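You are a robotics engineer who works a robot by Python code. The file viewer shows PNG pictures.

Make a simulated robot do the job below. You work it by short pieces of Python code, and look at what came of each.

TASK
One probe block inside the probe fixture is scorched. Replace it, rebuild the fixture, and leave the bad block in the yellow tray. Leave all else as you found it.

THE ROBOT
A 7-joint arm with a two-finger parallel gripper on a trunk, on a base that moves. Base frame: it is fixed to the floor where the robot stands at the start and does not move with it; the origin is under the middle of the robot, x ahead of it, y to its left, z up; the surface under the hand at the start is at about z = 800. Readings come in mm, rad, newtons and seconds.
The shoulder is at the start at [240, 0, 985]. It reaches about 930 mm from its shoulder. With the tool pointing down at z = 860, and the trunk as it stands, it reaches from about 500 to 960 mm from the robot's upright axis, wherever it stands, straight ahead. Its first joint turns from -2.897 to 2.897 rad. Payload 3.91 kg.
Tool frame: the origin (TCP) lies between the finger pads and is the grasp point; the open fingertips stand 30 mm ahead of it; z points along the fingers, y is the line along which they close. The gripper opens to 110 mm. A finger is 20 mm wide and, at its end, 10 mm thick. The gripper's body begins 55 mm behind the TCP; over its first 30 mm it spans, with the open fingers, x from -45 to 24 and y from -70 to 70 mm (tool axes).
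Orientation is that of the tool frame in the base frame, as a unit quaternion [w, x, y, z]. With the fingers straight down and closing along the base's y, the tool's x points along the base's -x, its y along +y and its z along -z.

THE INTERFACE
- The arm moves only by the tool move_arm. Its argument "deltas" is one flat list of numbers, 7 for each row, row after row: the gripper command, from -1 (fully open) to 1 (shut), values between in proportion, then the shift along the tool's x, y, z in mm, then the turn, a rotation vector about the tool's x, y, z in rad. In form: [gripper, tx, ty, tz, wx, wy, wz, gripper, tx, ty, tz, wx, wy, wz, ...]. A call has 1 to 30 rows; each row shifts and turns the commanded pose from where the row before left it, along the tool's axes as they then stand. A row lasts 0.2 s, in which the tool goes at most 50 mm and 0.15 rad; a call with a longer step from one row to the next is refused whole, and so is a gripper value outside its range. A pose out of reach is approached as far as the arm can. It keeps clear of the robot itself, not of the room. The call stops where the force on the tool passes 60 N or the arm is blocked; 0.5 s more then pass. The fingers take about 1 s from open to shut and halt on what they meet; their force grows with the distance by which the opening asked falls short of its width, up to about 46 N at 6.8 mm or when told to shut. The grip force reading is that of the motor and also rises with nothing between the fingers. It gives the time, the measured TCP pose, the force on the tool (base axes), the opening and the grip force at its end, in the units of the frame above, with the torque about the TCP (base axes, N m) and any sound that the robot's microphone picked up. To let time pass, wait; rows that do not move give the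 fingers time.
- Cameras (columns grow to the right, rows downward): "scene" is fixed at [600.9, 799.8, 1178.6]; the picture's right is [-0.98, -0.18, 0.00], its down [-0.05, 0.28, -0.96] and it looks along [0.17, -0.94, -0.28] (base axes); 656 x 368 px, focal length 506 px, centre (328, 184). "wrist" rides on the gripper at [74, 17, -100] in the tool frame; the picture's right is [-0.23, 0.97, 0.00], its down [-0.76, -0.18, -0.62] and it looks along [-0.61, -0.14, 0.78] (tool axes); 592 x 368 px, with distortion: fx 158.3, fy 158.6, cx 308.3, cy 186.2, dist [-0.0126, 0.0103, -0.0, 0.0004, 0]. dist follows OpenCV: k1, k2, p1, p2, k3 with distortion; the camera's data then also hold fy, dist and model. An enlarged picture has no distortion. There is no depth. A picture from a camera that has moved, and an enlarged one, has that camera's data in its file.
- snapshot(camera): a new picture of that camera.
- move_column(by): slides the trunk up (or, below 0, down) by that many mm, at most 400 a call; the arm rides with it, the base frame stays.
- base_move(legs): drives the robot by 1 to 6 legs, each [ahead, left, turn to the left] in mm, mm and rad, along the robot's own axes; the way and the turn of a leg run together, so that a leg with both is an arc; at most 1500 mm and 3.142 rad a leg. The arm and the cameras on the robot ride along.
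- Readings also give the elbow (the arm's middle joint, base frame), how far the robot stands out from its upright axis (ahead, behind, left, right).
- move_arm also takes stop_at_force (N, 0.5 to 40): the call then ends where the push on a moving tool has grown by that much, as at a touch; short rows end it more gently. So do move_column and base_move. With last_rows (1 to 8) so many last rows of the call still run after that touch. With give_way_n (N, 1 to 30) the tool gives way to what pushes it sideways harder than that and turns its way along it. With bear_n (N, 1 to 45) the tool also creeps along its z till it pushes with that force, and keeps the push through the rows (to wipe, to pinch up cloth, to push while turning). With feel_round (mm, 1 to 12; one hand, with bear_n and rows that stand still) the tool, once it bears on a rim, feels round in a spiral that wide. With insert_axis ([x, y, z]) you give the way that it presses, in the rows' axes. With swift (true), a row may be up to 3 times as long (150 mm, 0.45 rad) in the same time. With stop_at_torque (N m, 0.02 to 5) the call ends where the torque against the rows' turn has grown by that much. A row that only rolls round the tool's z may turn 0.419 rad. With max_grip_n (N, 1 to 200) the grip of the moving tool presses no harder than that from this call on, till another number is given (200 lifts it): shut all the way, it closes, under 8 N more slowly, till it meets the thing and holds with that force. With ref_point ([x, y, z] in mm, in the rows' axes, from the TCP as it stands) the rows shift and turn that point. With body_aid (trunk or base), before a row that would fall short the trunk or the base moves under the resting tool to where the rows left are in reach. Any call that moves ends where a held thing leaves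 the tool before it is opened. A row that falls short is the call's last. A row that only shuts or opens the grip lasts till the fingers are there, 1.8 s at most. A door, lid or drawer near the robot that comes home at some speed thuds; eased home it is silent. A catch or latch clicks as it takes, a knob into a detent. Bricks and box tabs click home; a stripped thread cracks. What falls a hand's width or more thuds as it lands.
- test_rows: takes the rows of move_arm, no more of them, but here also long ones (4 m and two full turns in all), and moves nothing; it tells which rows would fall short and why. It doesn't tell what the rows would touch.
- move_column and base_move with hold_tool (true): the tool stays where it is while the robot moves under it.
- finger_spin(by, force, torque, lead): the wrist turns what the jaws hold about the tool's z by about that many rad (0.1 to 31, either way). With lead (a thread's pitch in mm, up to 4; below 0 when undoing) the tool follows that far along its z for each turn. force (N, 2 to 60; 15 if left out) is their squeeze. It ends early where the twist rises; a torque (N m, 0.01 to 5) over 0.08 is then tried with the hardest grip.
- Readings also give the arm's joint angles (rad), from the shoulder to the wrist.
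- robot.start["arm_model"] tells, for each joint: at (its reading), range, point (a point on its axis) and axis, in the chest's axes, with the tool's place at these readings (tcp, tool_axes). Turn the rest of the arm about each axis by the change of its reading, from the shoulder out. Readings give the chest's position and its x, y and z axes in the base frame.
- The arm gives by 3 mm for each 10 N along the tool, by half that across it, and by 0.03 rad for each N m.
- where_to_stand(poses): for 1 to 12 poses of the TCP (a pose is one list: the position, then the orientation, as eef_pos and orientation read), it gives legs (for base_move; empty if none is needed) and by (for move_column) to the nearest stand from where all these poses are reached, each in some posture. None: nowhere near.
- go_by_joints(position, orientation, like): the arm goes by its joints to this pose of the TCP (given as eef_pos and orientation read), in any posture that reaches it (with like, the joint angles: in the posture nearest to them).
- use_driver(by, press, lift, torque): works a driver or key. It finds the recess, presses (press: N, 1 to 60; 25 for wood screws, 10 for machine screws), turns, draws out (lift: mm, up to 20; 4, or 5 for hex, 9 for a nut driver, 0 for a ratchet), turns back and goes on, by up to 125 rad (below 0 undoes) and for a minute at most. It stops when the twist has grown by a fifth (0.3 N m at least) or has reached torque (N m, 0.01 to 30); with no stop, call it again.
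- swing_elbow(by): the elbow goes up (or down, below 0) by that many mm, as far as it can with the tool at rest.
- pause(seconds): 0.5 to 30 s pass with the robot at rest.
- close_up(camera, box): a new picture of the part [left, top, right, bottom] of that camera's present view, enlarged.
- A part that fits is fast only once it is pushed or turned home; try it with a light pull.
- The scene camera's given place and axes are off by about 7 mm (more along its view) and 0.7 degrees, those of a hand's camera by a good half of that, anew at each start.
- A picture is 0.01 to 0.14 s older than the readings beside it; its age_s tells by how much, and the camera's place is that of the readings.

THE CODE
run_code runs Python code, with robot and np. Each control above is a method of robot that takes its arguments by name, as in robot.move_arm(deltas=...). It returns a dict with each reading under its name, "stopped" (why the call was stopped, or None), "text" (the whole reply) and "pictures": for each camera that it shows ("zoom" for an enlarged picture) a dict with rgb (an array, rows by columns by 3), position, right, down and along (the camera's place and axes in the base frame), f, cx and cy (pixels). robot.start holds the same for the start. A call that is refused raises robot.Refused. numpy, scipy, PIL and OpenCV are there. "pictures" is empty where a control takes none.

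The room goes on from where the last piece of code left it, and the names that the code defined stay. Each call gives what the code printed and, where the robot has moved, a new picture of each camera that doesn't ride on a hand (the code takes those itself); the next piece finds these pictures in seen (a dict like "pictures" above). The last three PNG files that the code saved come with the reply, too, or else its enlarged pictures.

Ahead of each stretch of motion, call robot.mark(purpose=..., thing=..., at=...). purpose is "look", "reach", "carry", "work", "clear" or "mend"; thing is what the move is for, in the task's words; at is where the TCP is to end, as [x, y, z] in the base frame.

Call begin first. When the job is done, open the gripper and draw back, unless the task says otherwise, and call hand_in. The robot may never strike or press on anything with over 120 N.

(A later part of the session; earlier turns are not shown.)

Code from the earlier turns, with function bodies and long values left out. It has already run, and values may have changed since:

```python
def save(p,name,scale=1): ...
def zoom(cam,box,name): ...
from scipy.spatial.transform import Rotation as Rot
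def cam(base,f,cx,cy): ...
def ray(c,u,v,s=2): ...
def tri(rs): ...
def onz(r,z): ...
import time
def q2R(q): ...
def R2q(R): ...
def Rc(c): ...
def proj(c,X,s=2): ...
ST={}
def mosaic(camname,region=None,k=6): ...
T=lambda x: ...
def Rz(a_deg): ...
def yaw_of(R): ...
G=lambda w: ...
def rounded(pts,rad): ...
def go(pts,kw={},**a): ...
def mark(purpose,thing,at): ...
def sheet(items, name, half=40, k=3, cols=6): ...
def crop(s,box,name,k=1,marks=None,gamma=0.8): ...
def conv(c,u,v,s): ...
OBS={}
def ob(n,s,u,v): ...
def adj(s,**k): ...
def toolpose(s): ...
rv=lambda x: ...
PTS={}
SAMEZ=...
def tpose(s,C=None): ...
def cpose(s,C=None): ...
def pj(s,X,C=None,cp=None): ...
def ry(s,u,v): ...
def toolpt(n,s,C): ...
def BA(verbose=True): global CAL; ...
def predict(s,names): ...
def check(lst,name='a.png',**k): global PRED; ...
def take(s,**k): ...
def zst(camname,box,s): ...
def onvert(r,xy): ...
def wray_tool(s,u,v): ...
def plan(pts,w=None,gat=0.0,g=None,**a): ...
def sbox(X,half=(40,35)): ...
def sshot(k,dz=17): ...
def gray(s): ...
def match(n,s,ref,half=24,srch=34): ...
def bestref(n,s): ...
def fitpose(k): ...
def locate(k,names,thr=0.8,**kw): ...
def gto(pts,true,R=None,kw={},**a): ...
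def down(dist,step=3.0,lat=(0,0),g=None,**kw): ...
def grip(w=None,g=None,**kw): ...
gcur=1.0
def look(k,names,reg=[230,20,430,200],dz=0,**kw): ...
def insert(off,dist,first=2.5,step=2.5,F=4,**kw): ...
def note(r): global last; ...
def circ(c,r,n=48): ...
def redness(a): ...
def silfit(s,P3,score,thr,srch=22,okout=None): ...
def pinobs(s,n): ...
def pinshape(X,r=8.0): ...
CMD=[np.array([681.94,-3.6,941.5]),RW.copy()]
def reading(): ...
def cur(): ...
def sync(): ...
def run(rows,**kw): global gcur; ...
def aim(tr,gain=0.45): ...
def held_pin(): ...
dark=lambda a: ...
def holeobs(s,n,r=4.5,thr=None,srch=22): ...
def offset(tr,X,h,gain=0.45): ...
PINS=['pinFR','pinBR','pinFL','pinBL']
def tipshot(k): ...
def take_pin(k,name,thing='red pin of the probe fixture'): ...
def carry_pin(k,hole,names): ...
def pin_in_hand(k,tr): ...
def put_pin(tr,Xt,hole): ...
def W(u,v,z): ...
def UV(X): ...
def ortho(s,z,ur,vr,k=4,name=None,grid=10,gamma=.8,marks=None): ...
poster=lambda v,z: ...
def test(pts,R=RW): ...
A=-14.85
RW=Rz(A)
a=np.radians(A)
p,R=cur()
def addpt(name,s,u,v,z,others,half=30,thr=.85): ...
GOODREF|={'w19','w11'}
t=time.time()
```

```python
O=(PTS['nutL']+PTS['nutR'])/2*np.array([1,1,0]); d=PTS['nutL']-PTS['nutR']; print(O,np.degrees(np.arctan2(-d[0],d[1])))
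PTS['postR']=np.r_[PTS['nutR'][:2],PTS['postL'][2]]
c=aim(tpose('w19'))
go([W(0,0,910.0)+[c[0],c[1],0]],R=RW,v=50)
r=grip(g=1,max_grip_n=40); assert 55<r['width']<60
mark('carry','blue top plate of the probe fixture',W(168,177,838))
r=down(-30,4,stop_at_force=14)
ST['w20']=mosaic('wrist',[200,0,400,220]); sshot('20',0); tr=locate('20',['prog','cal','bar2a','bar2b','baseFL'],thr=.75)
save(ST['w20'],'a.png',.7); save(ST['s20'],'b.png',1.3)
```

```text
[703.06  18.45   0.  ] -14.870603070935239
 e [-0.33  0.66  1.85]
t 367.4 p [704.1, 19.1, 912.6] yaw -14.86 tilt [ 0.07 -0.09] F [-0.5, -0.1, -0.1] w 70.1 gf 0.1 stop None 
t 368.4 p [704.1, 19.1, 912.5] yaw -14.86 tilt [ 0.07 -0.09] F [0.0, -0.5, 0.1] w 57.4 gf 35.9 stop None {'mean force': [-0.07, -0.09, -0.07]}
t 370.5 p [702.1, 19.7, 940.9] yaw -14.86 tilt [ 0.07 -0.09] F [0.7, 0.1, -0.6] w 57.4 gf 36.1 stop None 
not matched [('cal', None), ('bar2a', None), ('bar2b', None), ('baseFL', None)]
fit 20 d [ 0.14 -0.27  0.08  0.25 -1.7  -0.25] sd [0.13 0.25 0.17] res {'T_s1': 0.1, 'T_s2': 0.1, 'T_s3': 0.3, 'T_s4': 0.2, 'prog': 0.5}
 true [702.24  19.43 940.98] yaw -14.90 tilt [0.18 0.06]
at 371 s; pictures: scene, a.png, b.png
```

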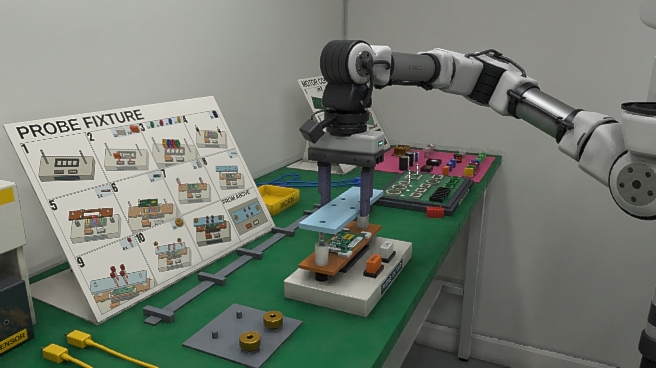

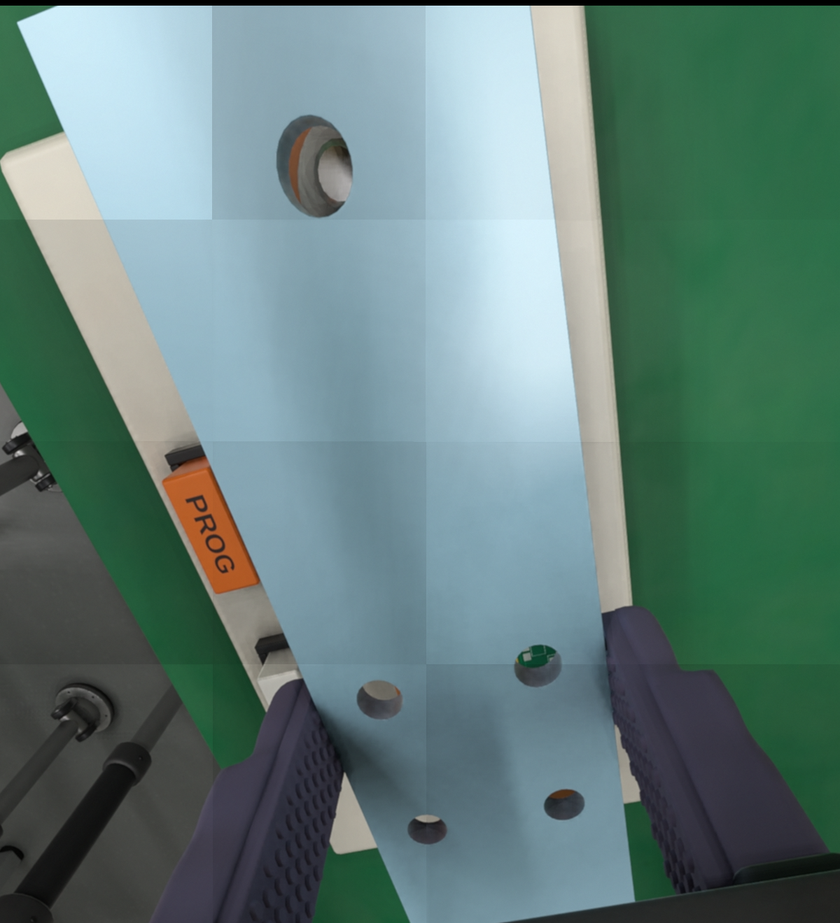

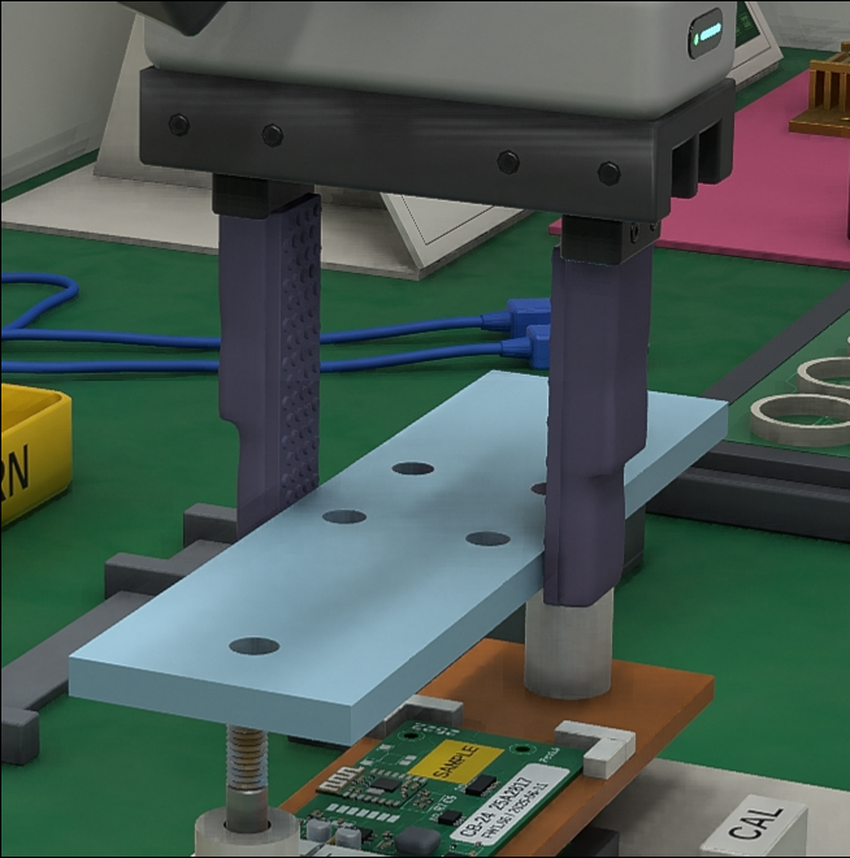

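```python
X,e=tri([ry('w20',17/.7,22/.7),ry('s20',352/1.3,706/1.3)]); Xt=tr[1].T@(X-tr[0]); print(Xt,e,UV(X))
for uv in((69,657),(728,403),(494,371)): print(tr[1].T@(onz(ry('s20',uv[0]/1.3,uv[1]/1.3),X[2])-tr[0]))
p,R=cur(); zt=812+10+Xt[2]; print(zt)
go([[p[0],p[1],960],W(168,177,945),W(168,177,zt+8)],R=RW,rad=[18,80],v=180,v1=(12,50))
r=down(12,2.5,stop_at_force=3)
c=zst('scene',sbox(cur()[0]-[0,0,10],(75,42)),'st'); save(c,'a.png',2)
```

```text
[103.88 -29.42  19.  ] [0.01, 0.01] [-30.33 104.67 922.08]
[104.03  28.38  19.16]
[-104.93  -28.68   18.64]
[-105.33   28.75   18.79]
840.9973417394035
t 373.5 p [907.3, 148.7, 849.4] yaw -14.86 tilt [ 0.07 -0.09] F [0.3, -0.1, -1.2] w 57.4 gf 35.6 stop None 
  !! cmd [910.81 146.48 849.  ]
t 374.8 p [909.7, 147.6, 838.6] yaw -14.86 tilt [ 0.07 -0.09] F [1.1, 0.1, 1.0] w 57.4 gf 36.6 stop None
at 375 s; pictures: scene, a.png
```

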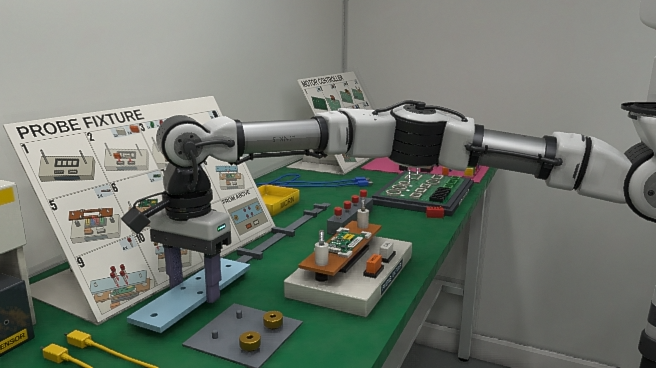

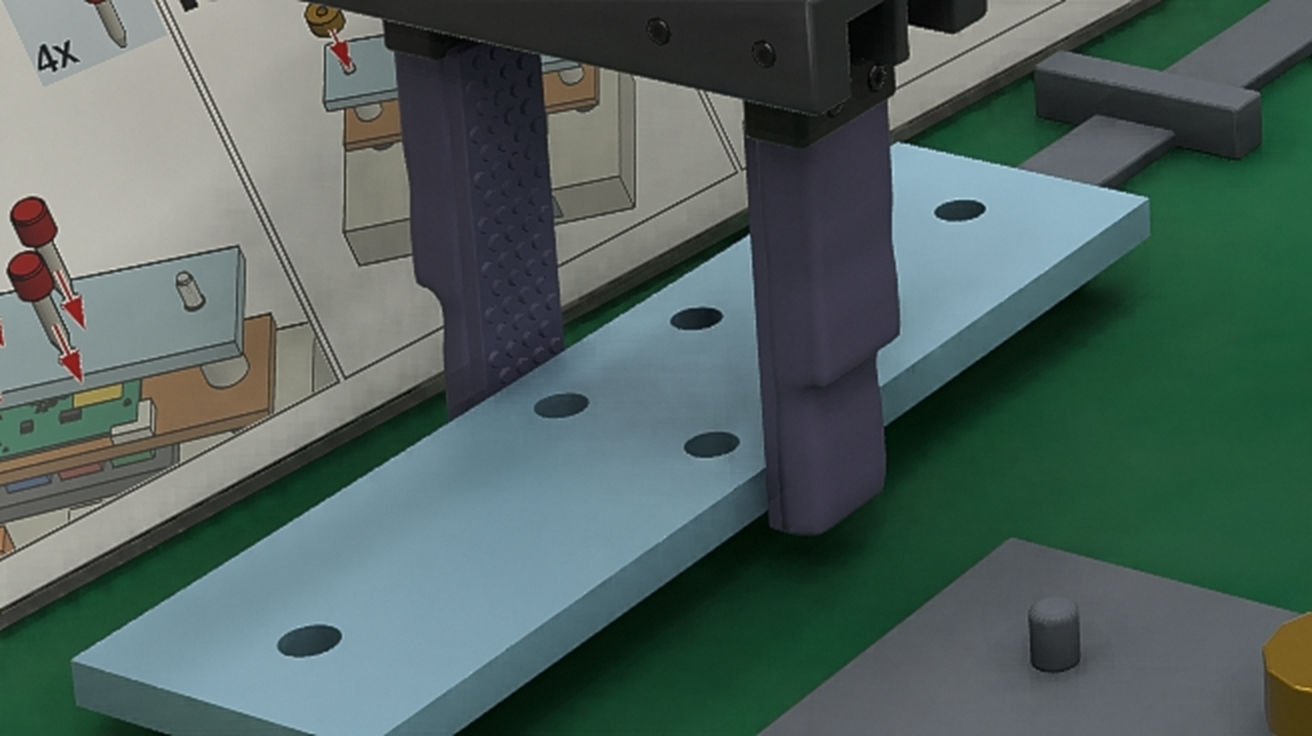

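```python
BLUE_CMD=cur()
p,R=cur(); n=PTS['postL']
mark('clear','blue top plate of the probe fixture',[p[0],p[1],p[2]+25]); grip(68)
mark('reach','left white spacer',[n[0],n[1],898])
go([[p[0],p[1],958],[n[0],n[1],958],[n[0],n[1],925]],R=RW,w=32,gat=.3,rad=[65,20],v0=(14,60),v1=(10,50))
ST['w21']=mosaic('wrist',[200,30,480,230]); sshot('21',0); tr=locate('21',['baseFL','bar2a','bar2b','pegplFR','pegplBR','prog'],thr=.8)
save(ST['w21'],'a.png',.7); save(ST['s21'],'b.png',1.3)
```

```text
t 375.6 p [910.7, 147.0, 837.1] yaw -14.86 tilt [ 0.07 -0.09] F [-0.6, -0.8, -0.7] w 67.7 gf 0.0 stop None {'mean force': [0.31, 0.33, 0.75]}
t 378.4 p [722.1, 101.6, 925.7] yaw -14.63 tilt [-0.14  0.18] F [-0.4, 0.4, -0.4] w 32.3 gf 0.0 stop None 
not matched [('pegplBR', None), ('prog', 0.13)]
fit 21 d [ 0.58 -0.27  0.49  0.42 -0.23 -0.21] sd [0.09 0.19 0.13] res {'T_s1': 0.3, 'T_s2': 0.3, 'T_s3': 0.1, 'T_s4': 0.3, 'baseFL': 0.8, 'bar2a': 1.0, 'bar2b': 0.7, 'pegplFR': 0.9}
 true [722.68 101.33 926.19] yaw -14.78 tilt [-0.03  0.31]
at 378 s; pictures: scene, a.png, b.png
```

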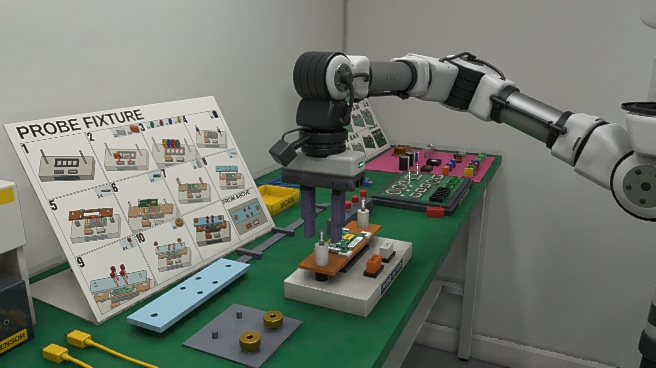

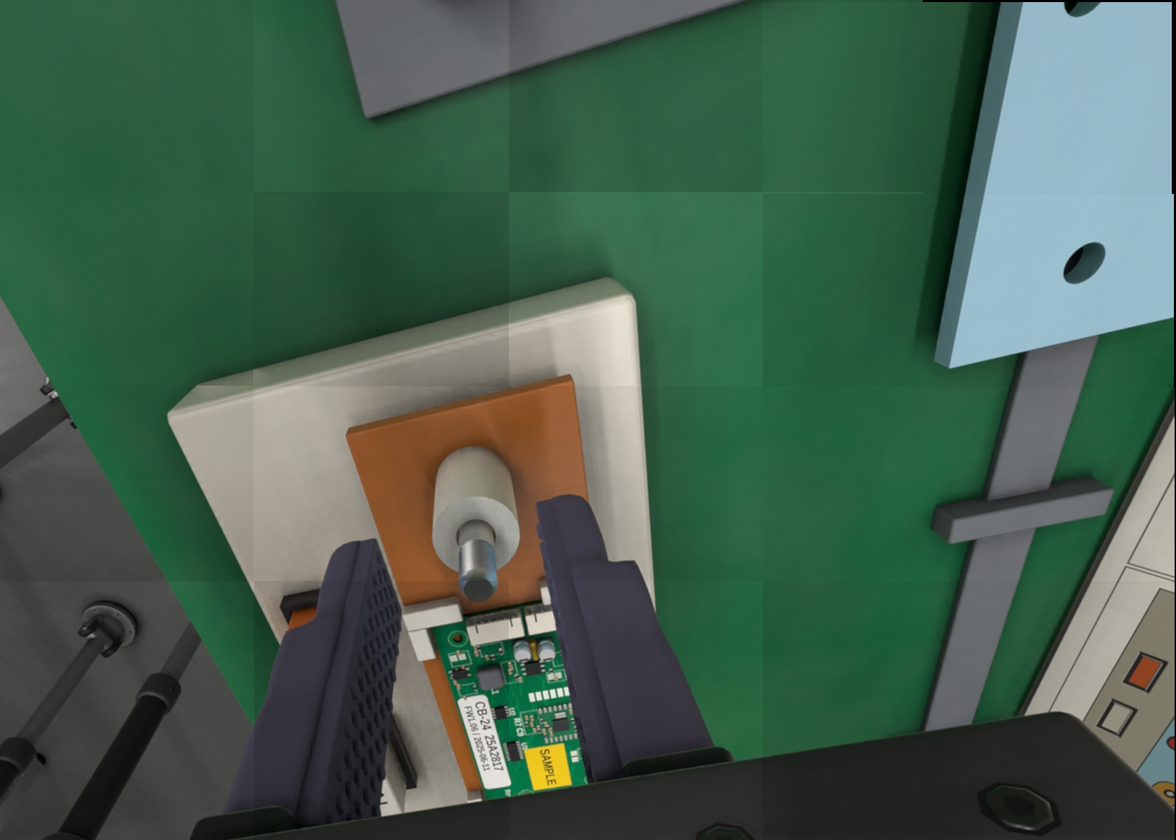

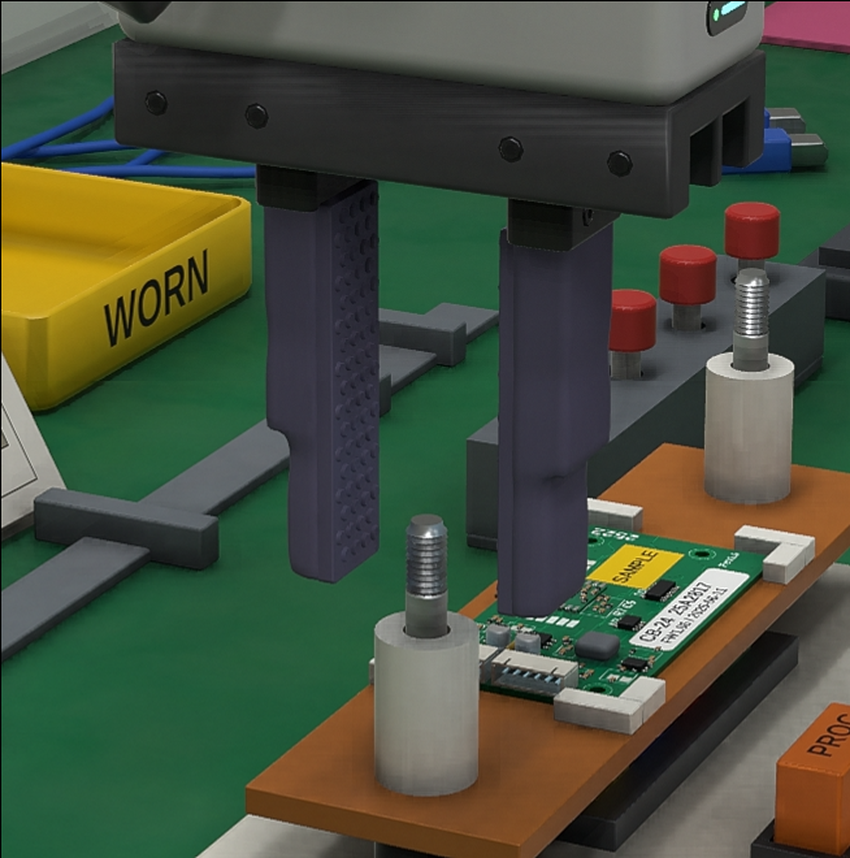

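```python
def take_spacer(tr,xy,z,thing):
    c=aim(tr); p,R=cur()
    go([[xy[0]+c[0],xy[1]+c[1],p[2]-10],[xy[0]+c[0],xy[1]+c[1],z]],R=RW,v=55,rad=5)
    r=grip(g=1,max_grip_n=25); assert 18<r['width']<21,r['width']
n=PTS['postL']; take_spacer(tr,n,898,'left white spacer')
p,R=cur(); peg=PTS['pegBL']
mark('carry','left white spacer',[peg[0],peg[1],846])
go([[p[0],p[1],978],[peg[0],peg[1],965],[peg[0],peg[1],861]],R=RW,rad=[20,70],v0=(56,60),v1=(12,45))
tr=look('22',['pegBR','pegplBL','pegplFL','pegplBR','pegplFR'],[150,90,420,230])
save(ST['w22'],'a.png',.8); save(ST['s22'],'b.png',1.5)
```

```text
e [-2.24  0.66  1.19]
t 379.5 p [724.7, 101.3, 898.6] yaw -14.63 tilt [-0.14  0.18] F [-0.1, 0.0, -0.3] w 32.3 gf 0.1 stop None 
t 380.7 p [724.7, 101.4, 898.6] yaw -14.63 tilt [-0.14  0.18] F [-0.1, -0.4, -0.6] w 19.2 gf 22.1 stop None {'mean force': [0.23, -0.3, 0.08]}
t 384.1 p [838.1, 242.2, 862.0] yaw -14.63 tilt [-0.23  0.11] F [-0.1, 0.4, 0.1] w 19.2 gf 22.2 stop None 
not matched [('pegBR', 0.66), ('pegplBR', 0.49), ('pegplFR', None)]
fit 22 d [-0.08 -0.51  0.38 -0.42  0.43 -0.88] sd [0.1  0.15 0.17] res {'T_s1': 0.1, 'T_s2': 0.1, 'T_s3': 0.1, 'T_s4': 0.0, 'pegplBL': 0.5, 'pegplFL': 0.3}
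 true [838.02 241.69 862.38] yaw -14.75 tilt [-0.15  0.32]
at 384 s; pictures: scene, a.png, b.png
```

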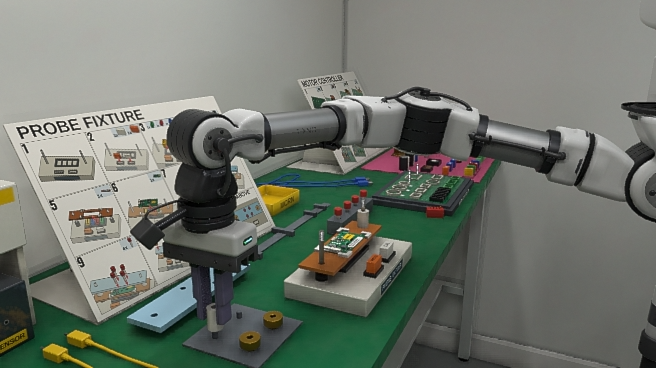

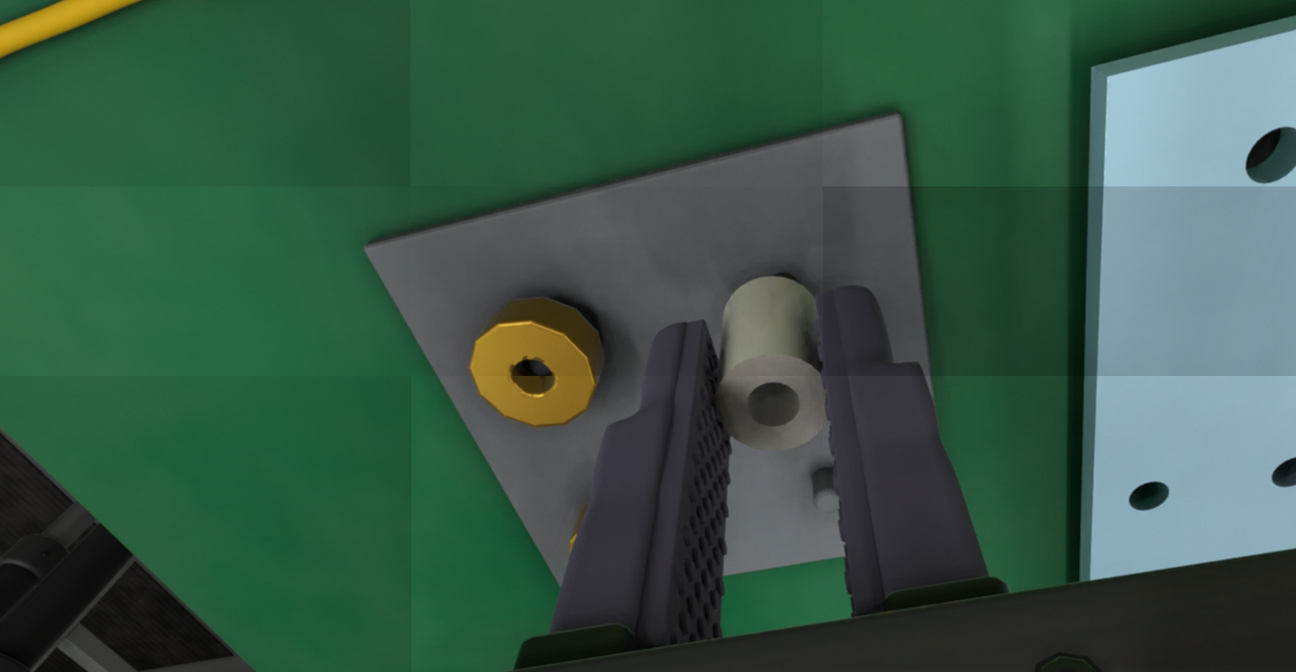

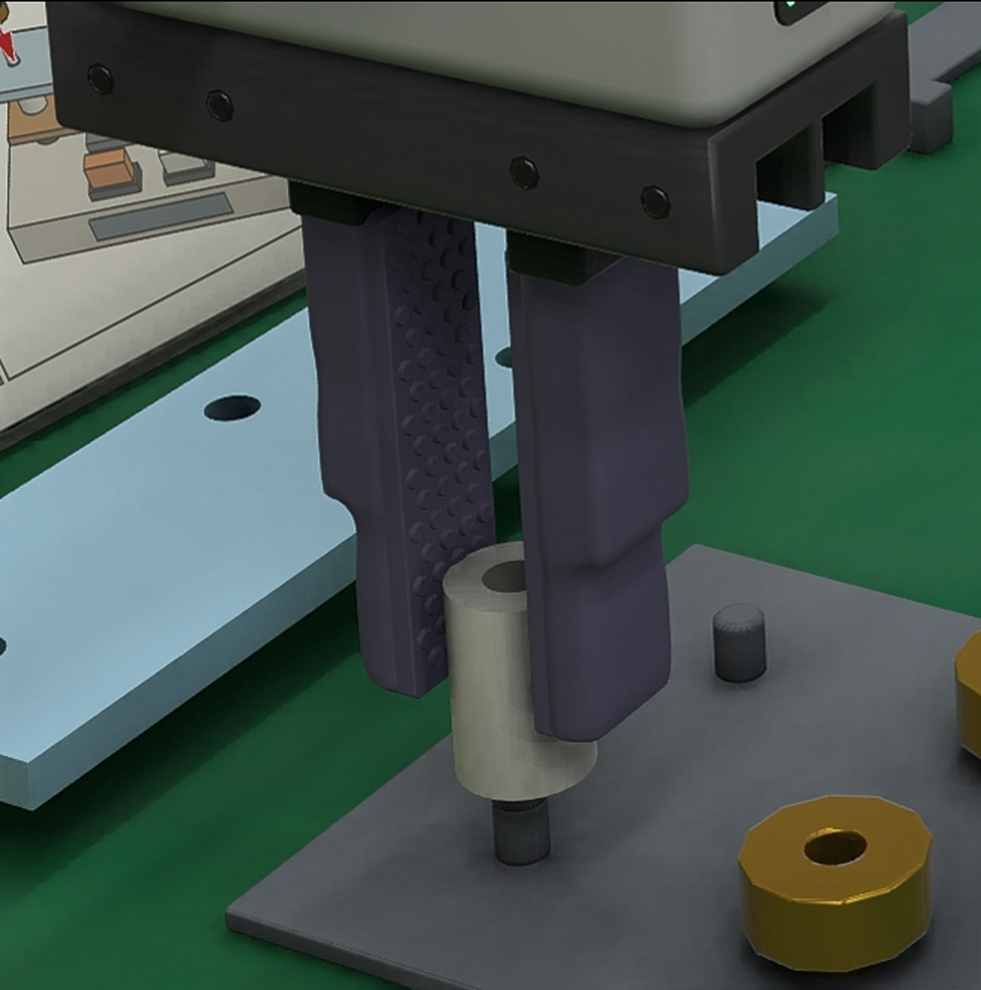

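```python
def seat(o,dist,expect,F=4,first=2.5,step=2.5,feel=2.5,bear=6,**kw):
    """lower by touch; if it stops on a rim, feel round for the hole"""
    z0=CMD[0][2]; r=insert(o,dist+1.5,first=first,step=step,F=F,**kw)
    if r['stopped'] and z0-r['eef_pos'][2]<dist-expect:
        print('  stopped short by',dist-(z0-r['eef_pos'][2])); r=run([[gcur,0,0,0,0,0,0]]*3,bear_n=bear,feel_round=feel)
    print('  went',z0-r['eef_pos'][2],'of',dist); return r
X,e=tri([ry('w22',773.5/.8,403.5/.8),ry('s22',516/1.5,577/1.5)]); print(X,e,tr[1].T@(X-tr[0]))
bot=X+tr[1][:,2]*30.2; o=offset(tr,bot,peg)
r=seat(o,bot[2]-803.6-0.5,4.5)
c=zst('scene',sbox(cur()[0]-[0,0,25],(45,25)),'st'); save(c,'a.png')
```

```text
[837.85 241.34 849.3 ] [0.02, 0.02] [-0.45 -0.03 13.08]
 e [-1.82  1.13  1.38] seen [ 2.08 -0.94 -5.52] shift [ 1.08 -0.32]
t 386.0 p [840.1, 241.6, 846.4] yaw -14.63 tilt [-0.14  0.18] F [0.2, -1.0, 1.9] w 19.2 gf 22.0 stop None 
  went 14.600000000000136 of 15.005124618178002
at 386 s; pictures: scene, a.png
```

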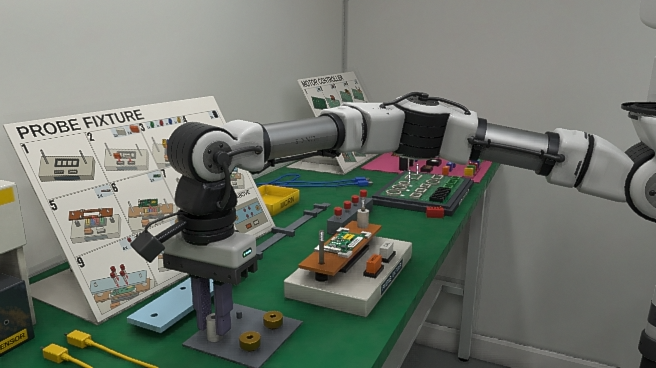

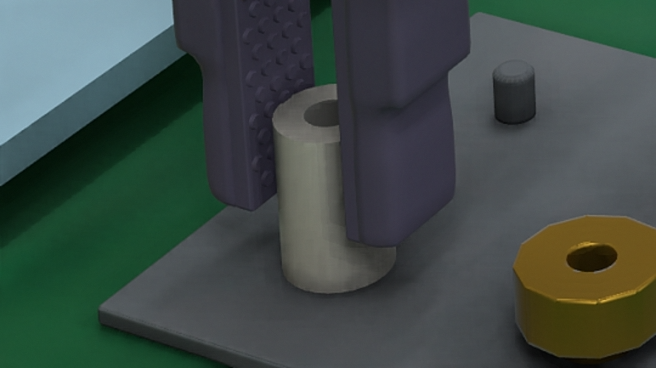

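```python
p,R=cur(); n=PTS['postR']
mark('clear','left white spacer',[p[0],p[1],p[2]+25]); grip(32)
mark('reach','right white spacer',[n[0],n[1],898])
go([[p[0],p[1],958],[n[0],n[1],958],[n[0],n[1],925]],R=RW,rad=[80,20],v0=(20,70),v1=(10,50))
ST['w23']=mosaic('wrist',[190,0,440,220]); sshot('23',0); tr=locate('23',['baseBR','baseFR','bar3a','bar3b','holdBL','holdFL','cal'],thr=.8)
ST['s23b']=mosaic('scene',[290,205,400,300]); 
save(ST['w23'],'a.png',.8); save(ST['s23b'],'b.png',2)
```

```text
t 386.8 p [838.8, 240.3, 846.3] yaw -14.63 tilt [-0.14  0.18] F [0.3, 0.0, -0.2] w 31.9 gf 0.1 stop None {'mean force': [0.35, 0.13, 1.13]}
t 390.4 p [681.9, -62.7, 927.0] yaw -14.63 tilt [-0.14  0.18] F [0.3, 0.6, -0.2] w 31.9 gf 0.0 stop None 
fit 23 d [-1.04  0.12 -0.51 -1.24 -2.22 -2.72] sd [0.1  0.18 0.12] res {'T_s1': 0.2, 'T_s2': 0.1, 'T_s3': 0.4, 'T_s4': 0.3, 'baseBR': 0.3, 'baseFR': 0.2, 'bar3a': 0.6, 'bar3b': 0.8, 'holdBL': 0.3, 'holdFL': 0.3, 'cal': 0.6}
 true [680.86 -62.58 926.49] yaw -14.79 tilt [-0.06  0.31]
at 390 s; pictures: scene, a.png, b.png
```

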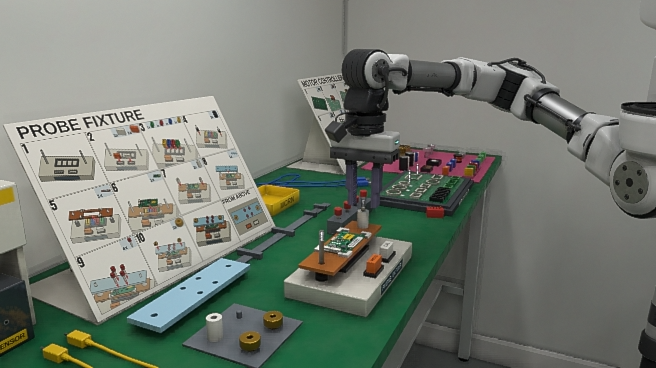

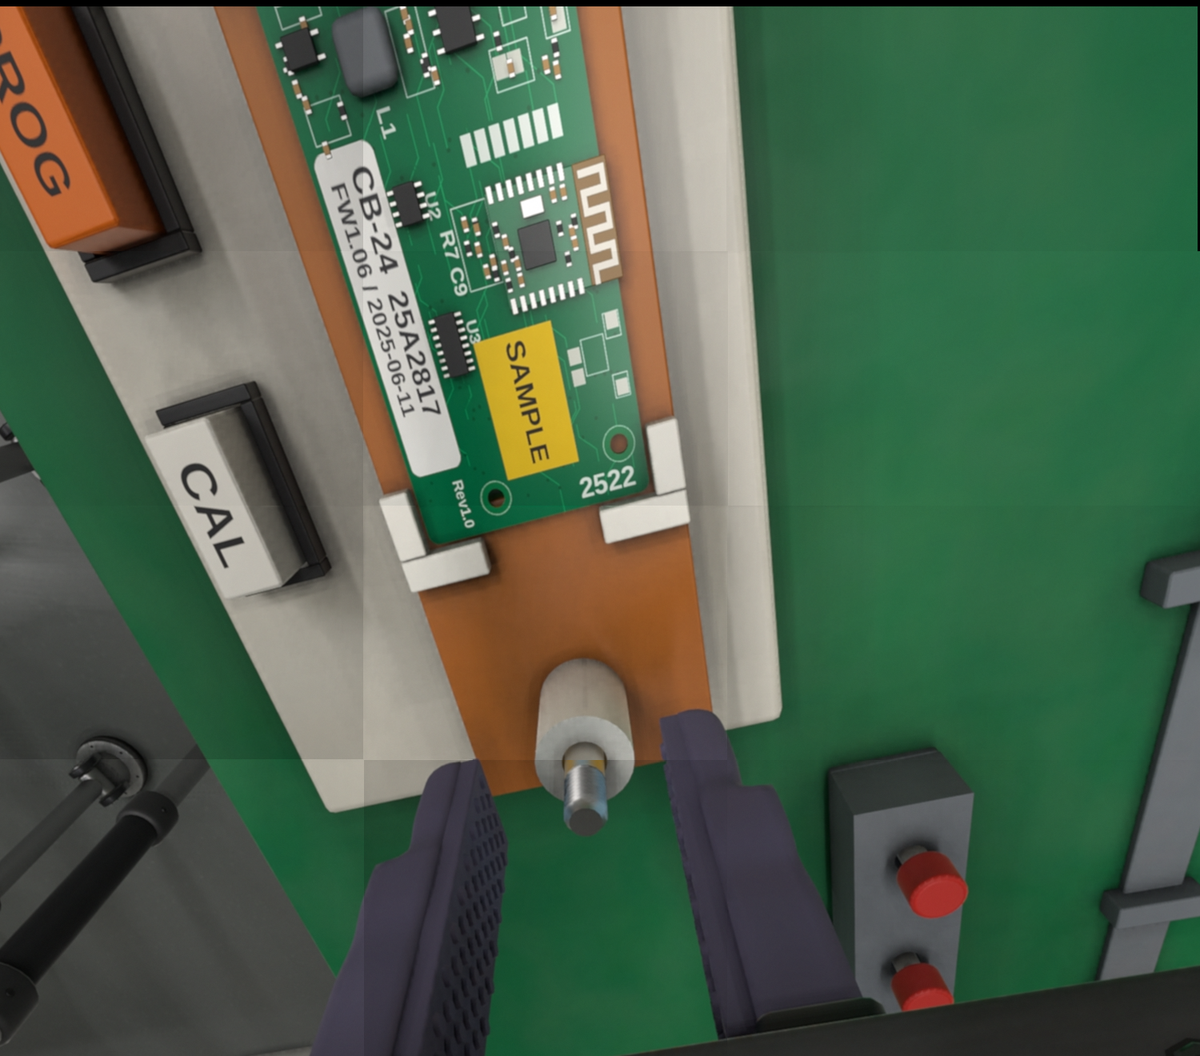

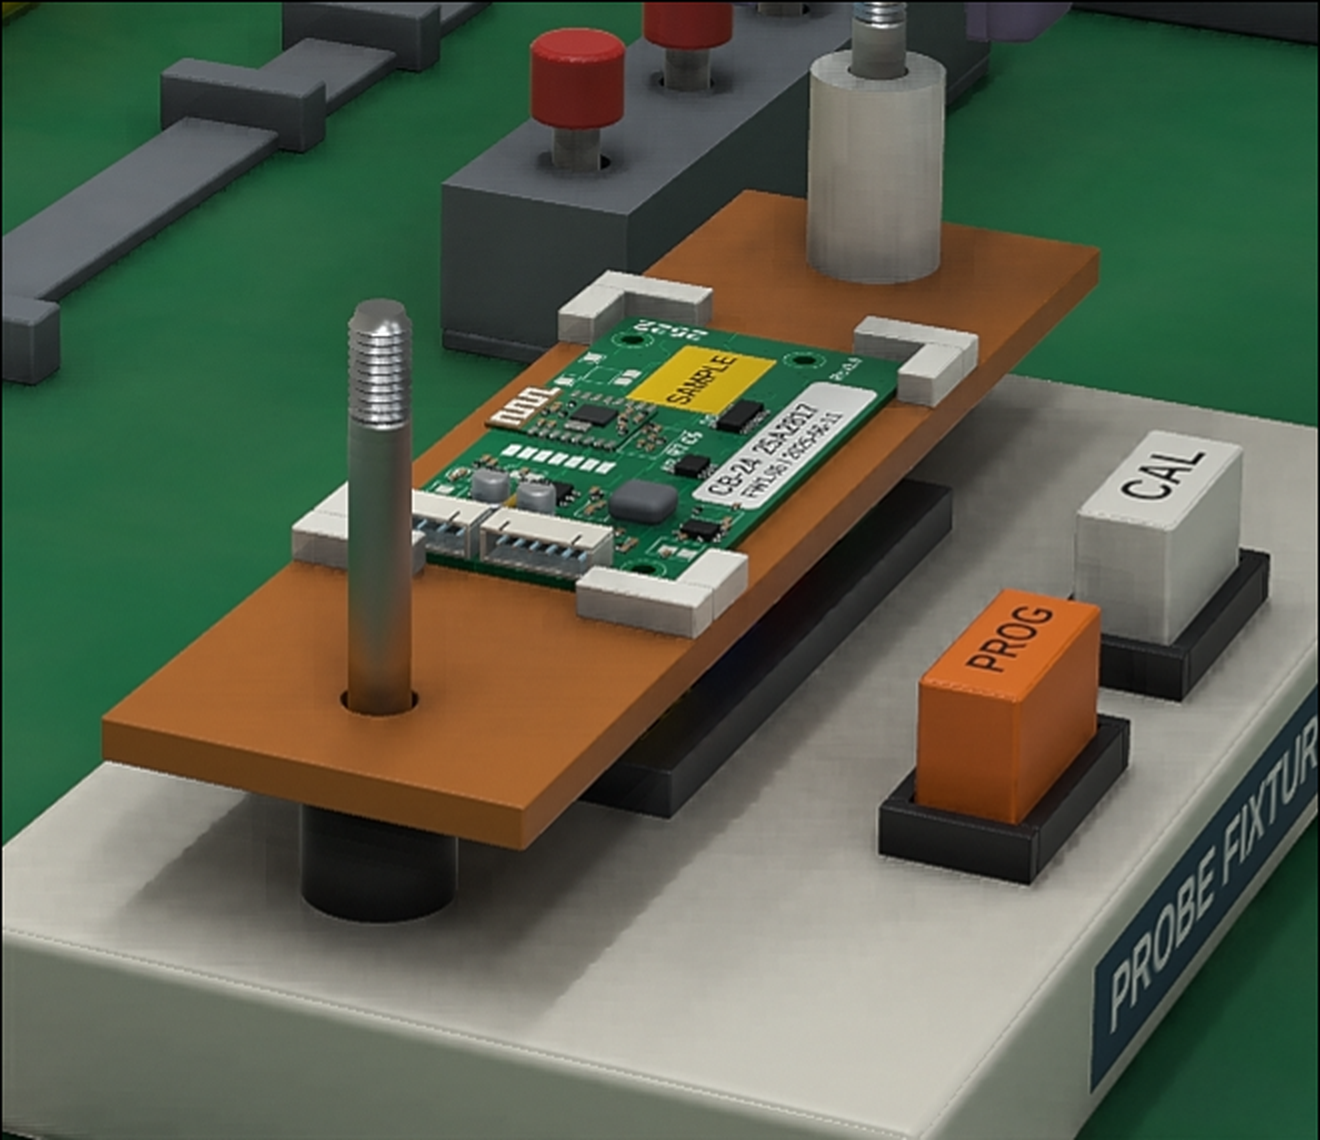

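```python
print('postR seen',UV(onz(ry('w23',585.5/.8,822/.8),908.2)))
GOODREF|={'w21','w23'}
n=PTS['postR']; take_spacer(tr,n,898,'right white spacer')
p,R=cur(); peg=PTS['pegBR']
mark('carry','right white spacer',[peg[0],peg[1],846])
go([[p[0],p[1],980],[peg[0],peg[1],970],[peg[0],peg[1],861]],R=RW,rad=[22,70],v0=(56,60),v1=(12,45))
tr=look('24',['pegplBL','pegplFL','pegplBR','pegplFR'],[150,30,420,230])
crop('w24',[0,0,1620,1200],'a.png',.8); save(ST['s24'],'b.png',1.5)
```

```text
postR seen [ -0.14 -85.12 908.2 ]
 e [-0.37  1.21  1.49]
t 391.6 p [679.8, -63.2, 898.7] yaw -14.63 tilt [-0.14  0.18] F [-0.1, -0.2, -0.3] w 31.9 gf 0.0 stop None 
t 392.9 p [680.3, -64.1, 900.1] yaw -14.95 tilt [0.18 0.14] F [4.0, -1.2, 0.7] w 19.1 gf 22.7 stop None {'mean force': [1.29, -0.72, 0.13]}
t 396.9 p [826.0, 189.0, 861.3] yaw -14.79 tilt [-0.14  0.18] F [0.5, 0.2, 0.1] w 19.1 gf 22.3 stop None 
fit 24 d [-1.6  -0.26  1.26 -1.14  0.9  -1.7 ] sd [0.09 0.13 0.18] res {'T_s1': 0.6, 'T_s2': 0.3, 'T_s3': 0.1, 'T_s4': 0.3, 'pegplBL': 0.7, 'pegplFL': 0.6, 'pegplBR': 18.9, 'pegplFR': 2.9}
 true [824.4  188.74 862.56] yaw -14.82 tilt [0.02 0.15]
at 397 s; pictures: scene, a.png, b.png
```

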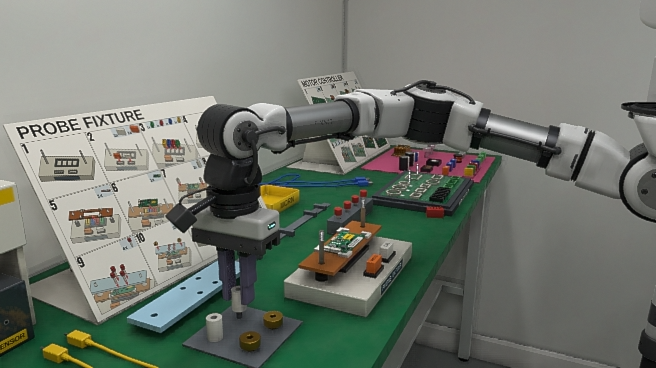

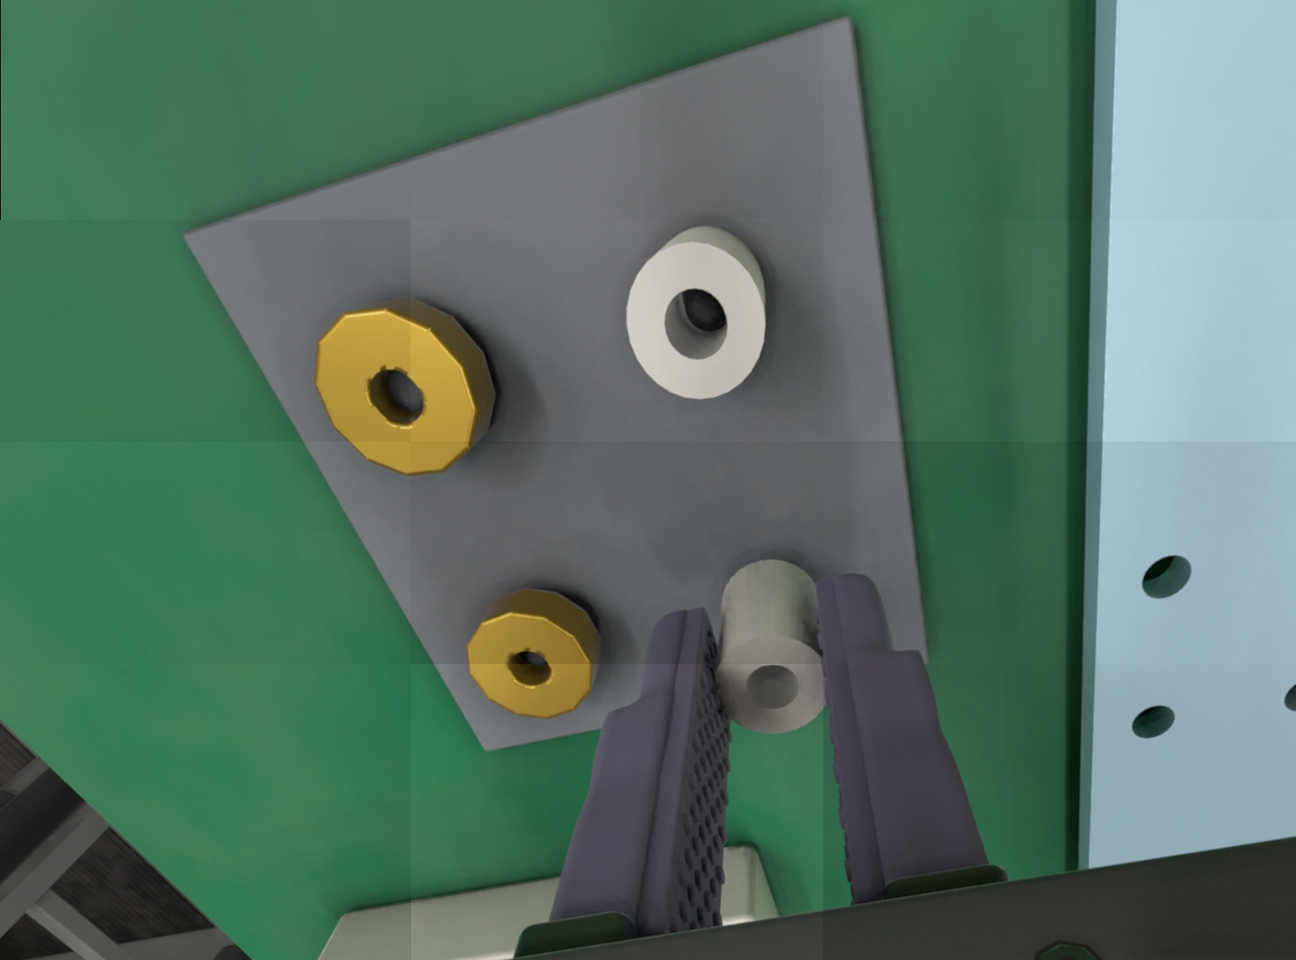

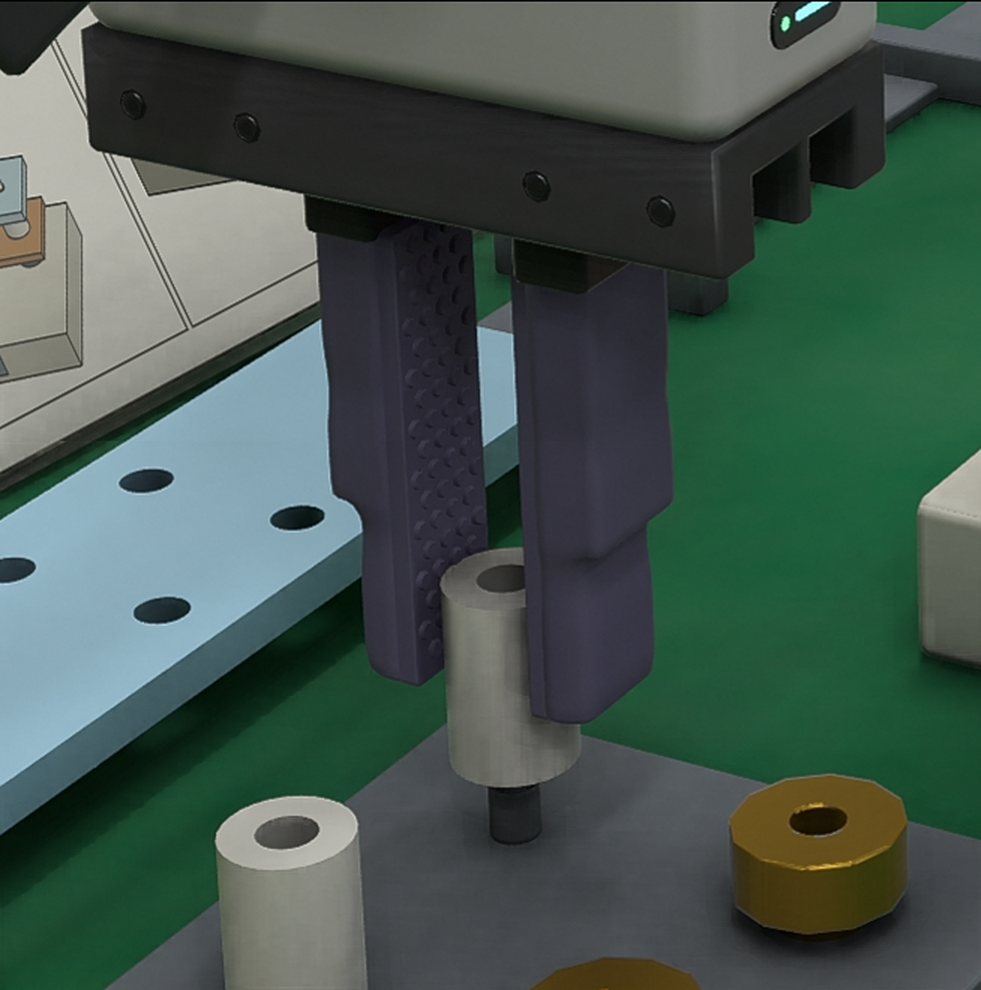

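```python
OBS.pop(('pegplBR','w24')); tr=fitpose('24')
X,e=tri([ry('w24',772.5/.8,686/.8),ry('s24',508/1.5,577/1.5)]); print(X,e,tr[1].T@(X-tr[0]))
bot=X+tr[1][:,2]*30.2; o=offset(tr,bot,peg)
dist=bot[2]-803.6-0.5; z0=CMD[0][2]
r=seat(o,dist,4.5)
assert z0-r['eef_pos'][2]>dist-3.5
p,R=cur()
mark('clear','right white spacer',[p[0],p[1],p[2]+25]); grip(32)
mark('reach','brown plate with the sample board',W(0,0,876))
go([[p[0],p[1],955],W(0,0,955),W(0,0,900)],R=RW,w=70,gat=.35,rad=[75,30],v0=(20,70),v1=(10,50))
ST['w25']=mosaic('wrist',[170,0,470,220]); sshot('25',0); tr=locate('25',['prog','bar2a','bar2b','bar3a','bar3b','baseFL','baseBR','baseFR'],thr=.8)
save(ST['w25'],'a.png',.7); save(ST['s25'],'b.png',1.3)
```

```text
fit 24 d [-1.57 -0.33  1.05  0.66  1.52 -1.73] sd [0.09 0.13 0.17] res {'T_s1': 0.5, 'T_s2': 0.4, 'T_s3': 0.1, 'T_s4': 0.5, 'pegplBL': 0.7, 'pegplFL': 0.2, 'pegplFR': 2.3}
 true [824.43 188.67 862.35] yaw -14.82 tilt [-0.02  0.25]
[824.44 189.06 848.89] [0.13, 0.13] [ 0.32 -0.06 13.47]
 e [-1.24  1.32  1.35] seen [ 1.23 -1.84 -5.04] shift [ 0.55 -1.12]
t 398.7 p [825.6, 187.0, 847.9] yaw -14.79 tilt [-0.14  0.18] F [0.5, -0.1, 1.9] w 19.1 gf 22.5 stop None 
  went 13.10000000000025 of 14.590470099524623
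t 399.5 p [825.3, 187.5, 846.5] yaw -14.79 tilt [-0.14  0.18] F [-0.3, -0.6, 0.3] w 31.8 gf 0.0 stop None {'mean force': [0.31, -0.18, 0.76]}
t 402.5 p [701.4, 21.0, 901.1] yaw -14.79 tilt [-0.05  0.25] F [-0.1, 0.2, -0.1] w 69.8 gf 0.1 stop None 
not matched [('baseFR', None)]
fit 25 d [ 0.15 -0.59  0.09  0.41 -2.02 -2.38] sd [0.09 0.12 0.1 ] res {'T_s1': 0.3, 'T_s2': 0.4, 'T_s3': 0.5, 'T_s4': 0.6, 'prog': 0.3, 'bar2a': 0.8, 'bar2b': 0.3, 'bar3a': 0.9, 'bar3b': 0.8, 'baseFL': 0.5, 'baseBR': 2.2}
 true [701.55  20.41 901.19] yaw -14.85 tilt [0.09 0.25]
at 403 s; pictures: scene, a.png, b.png
```

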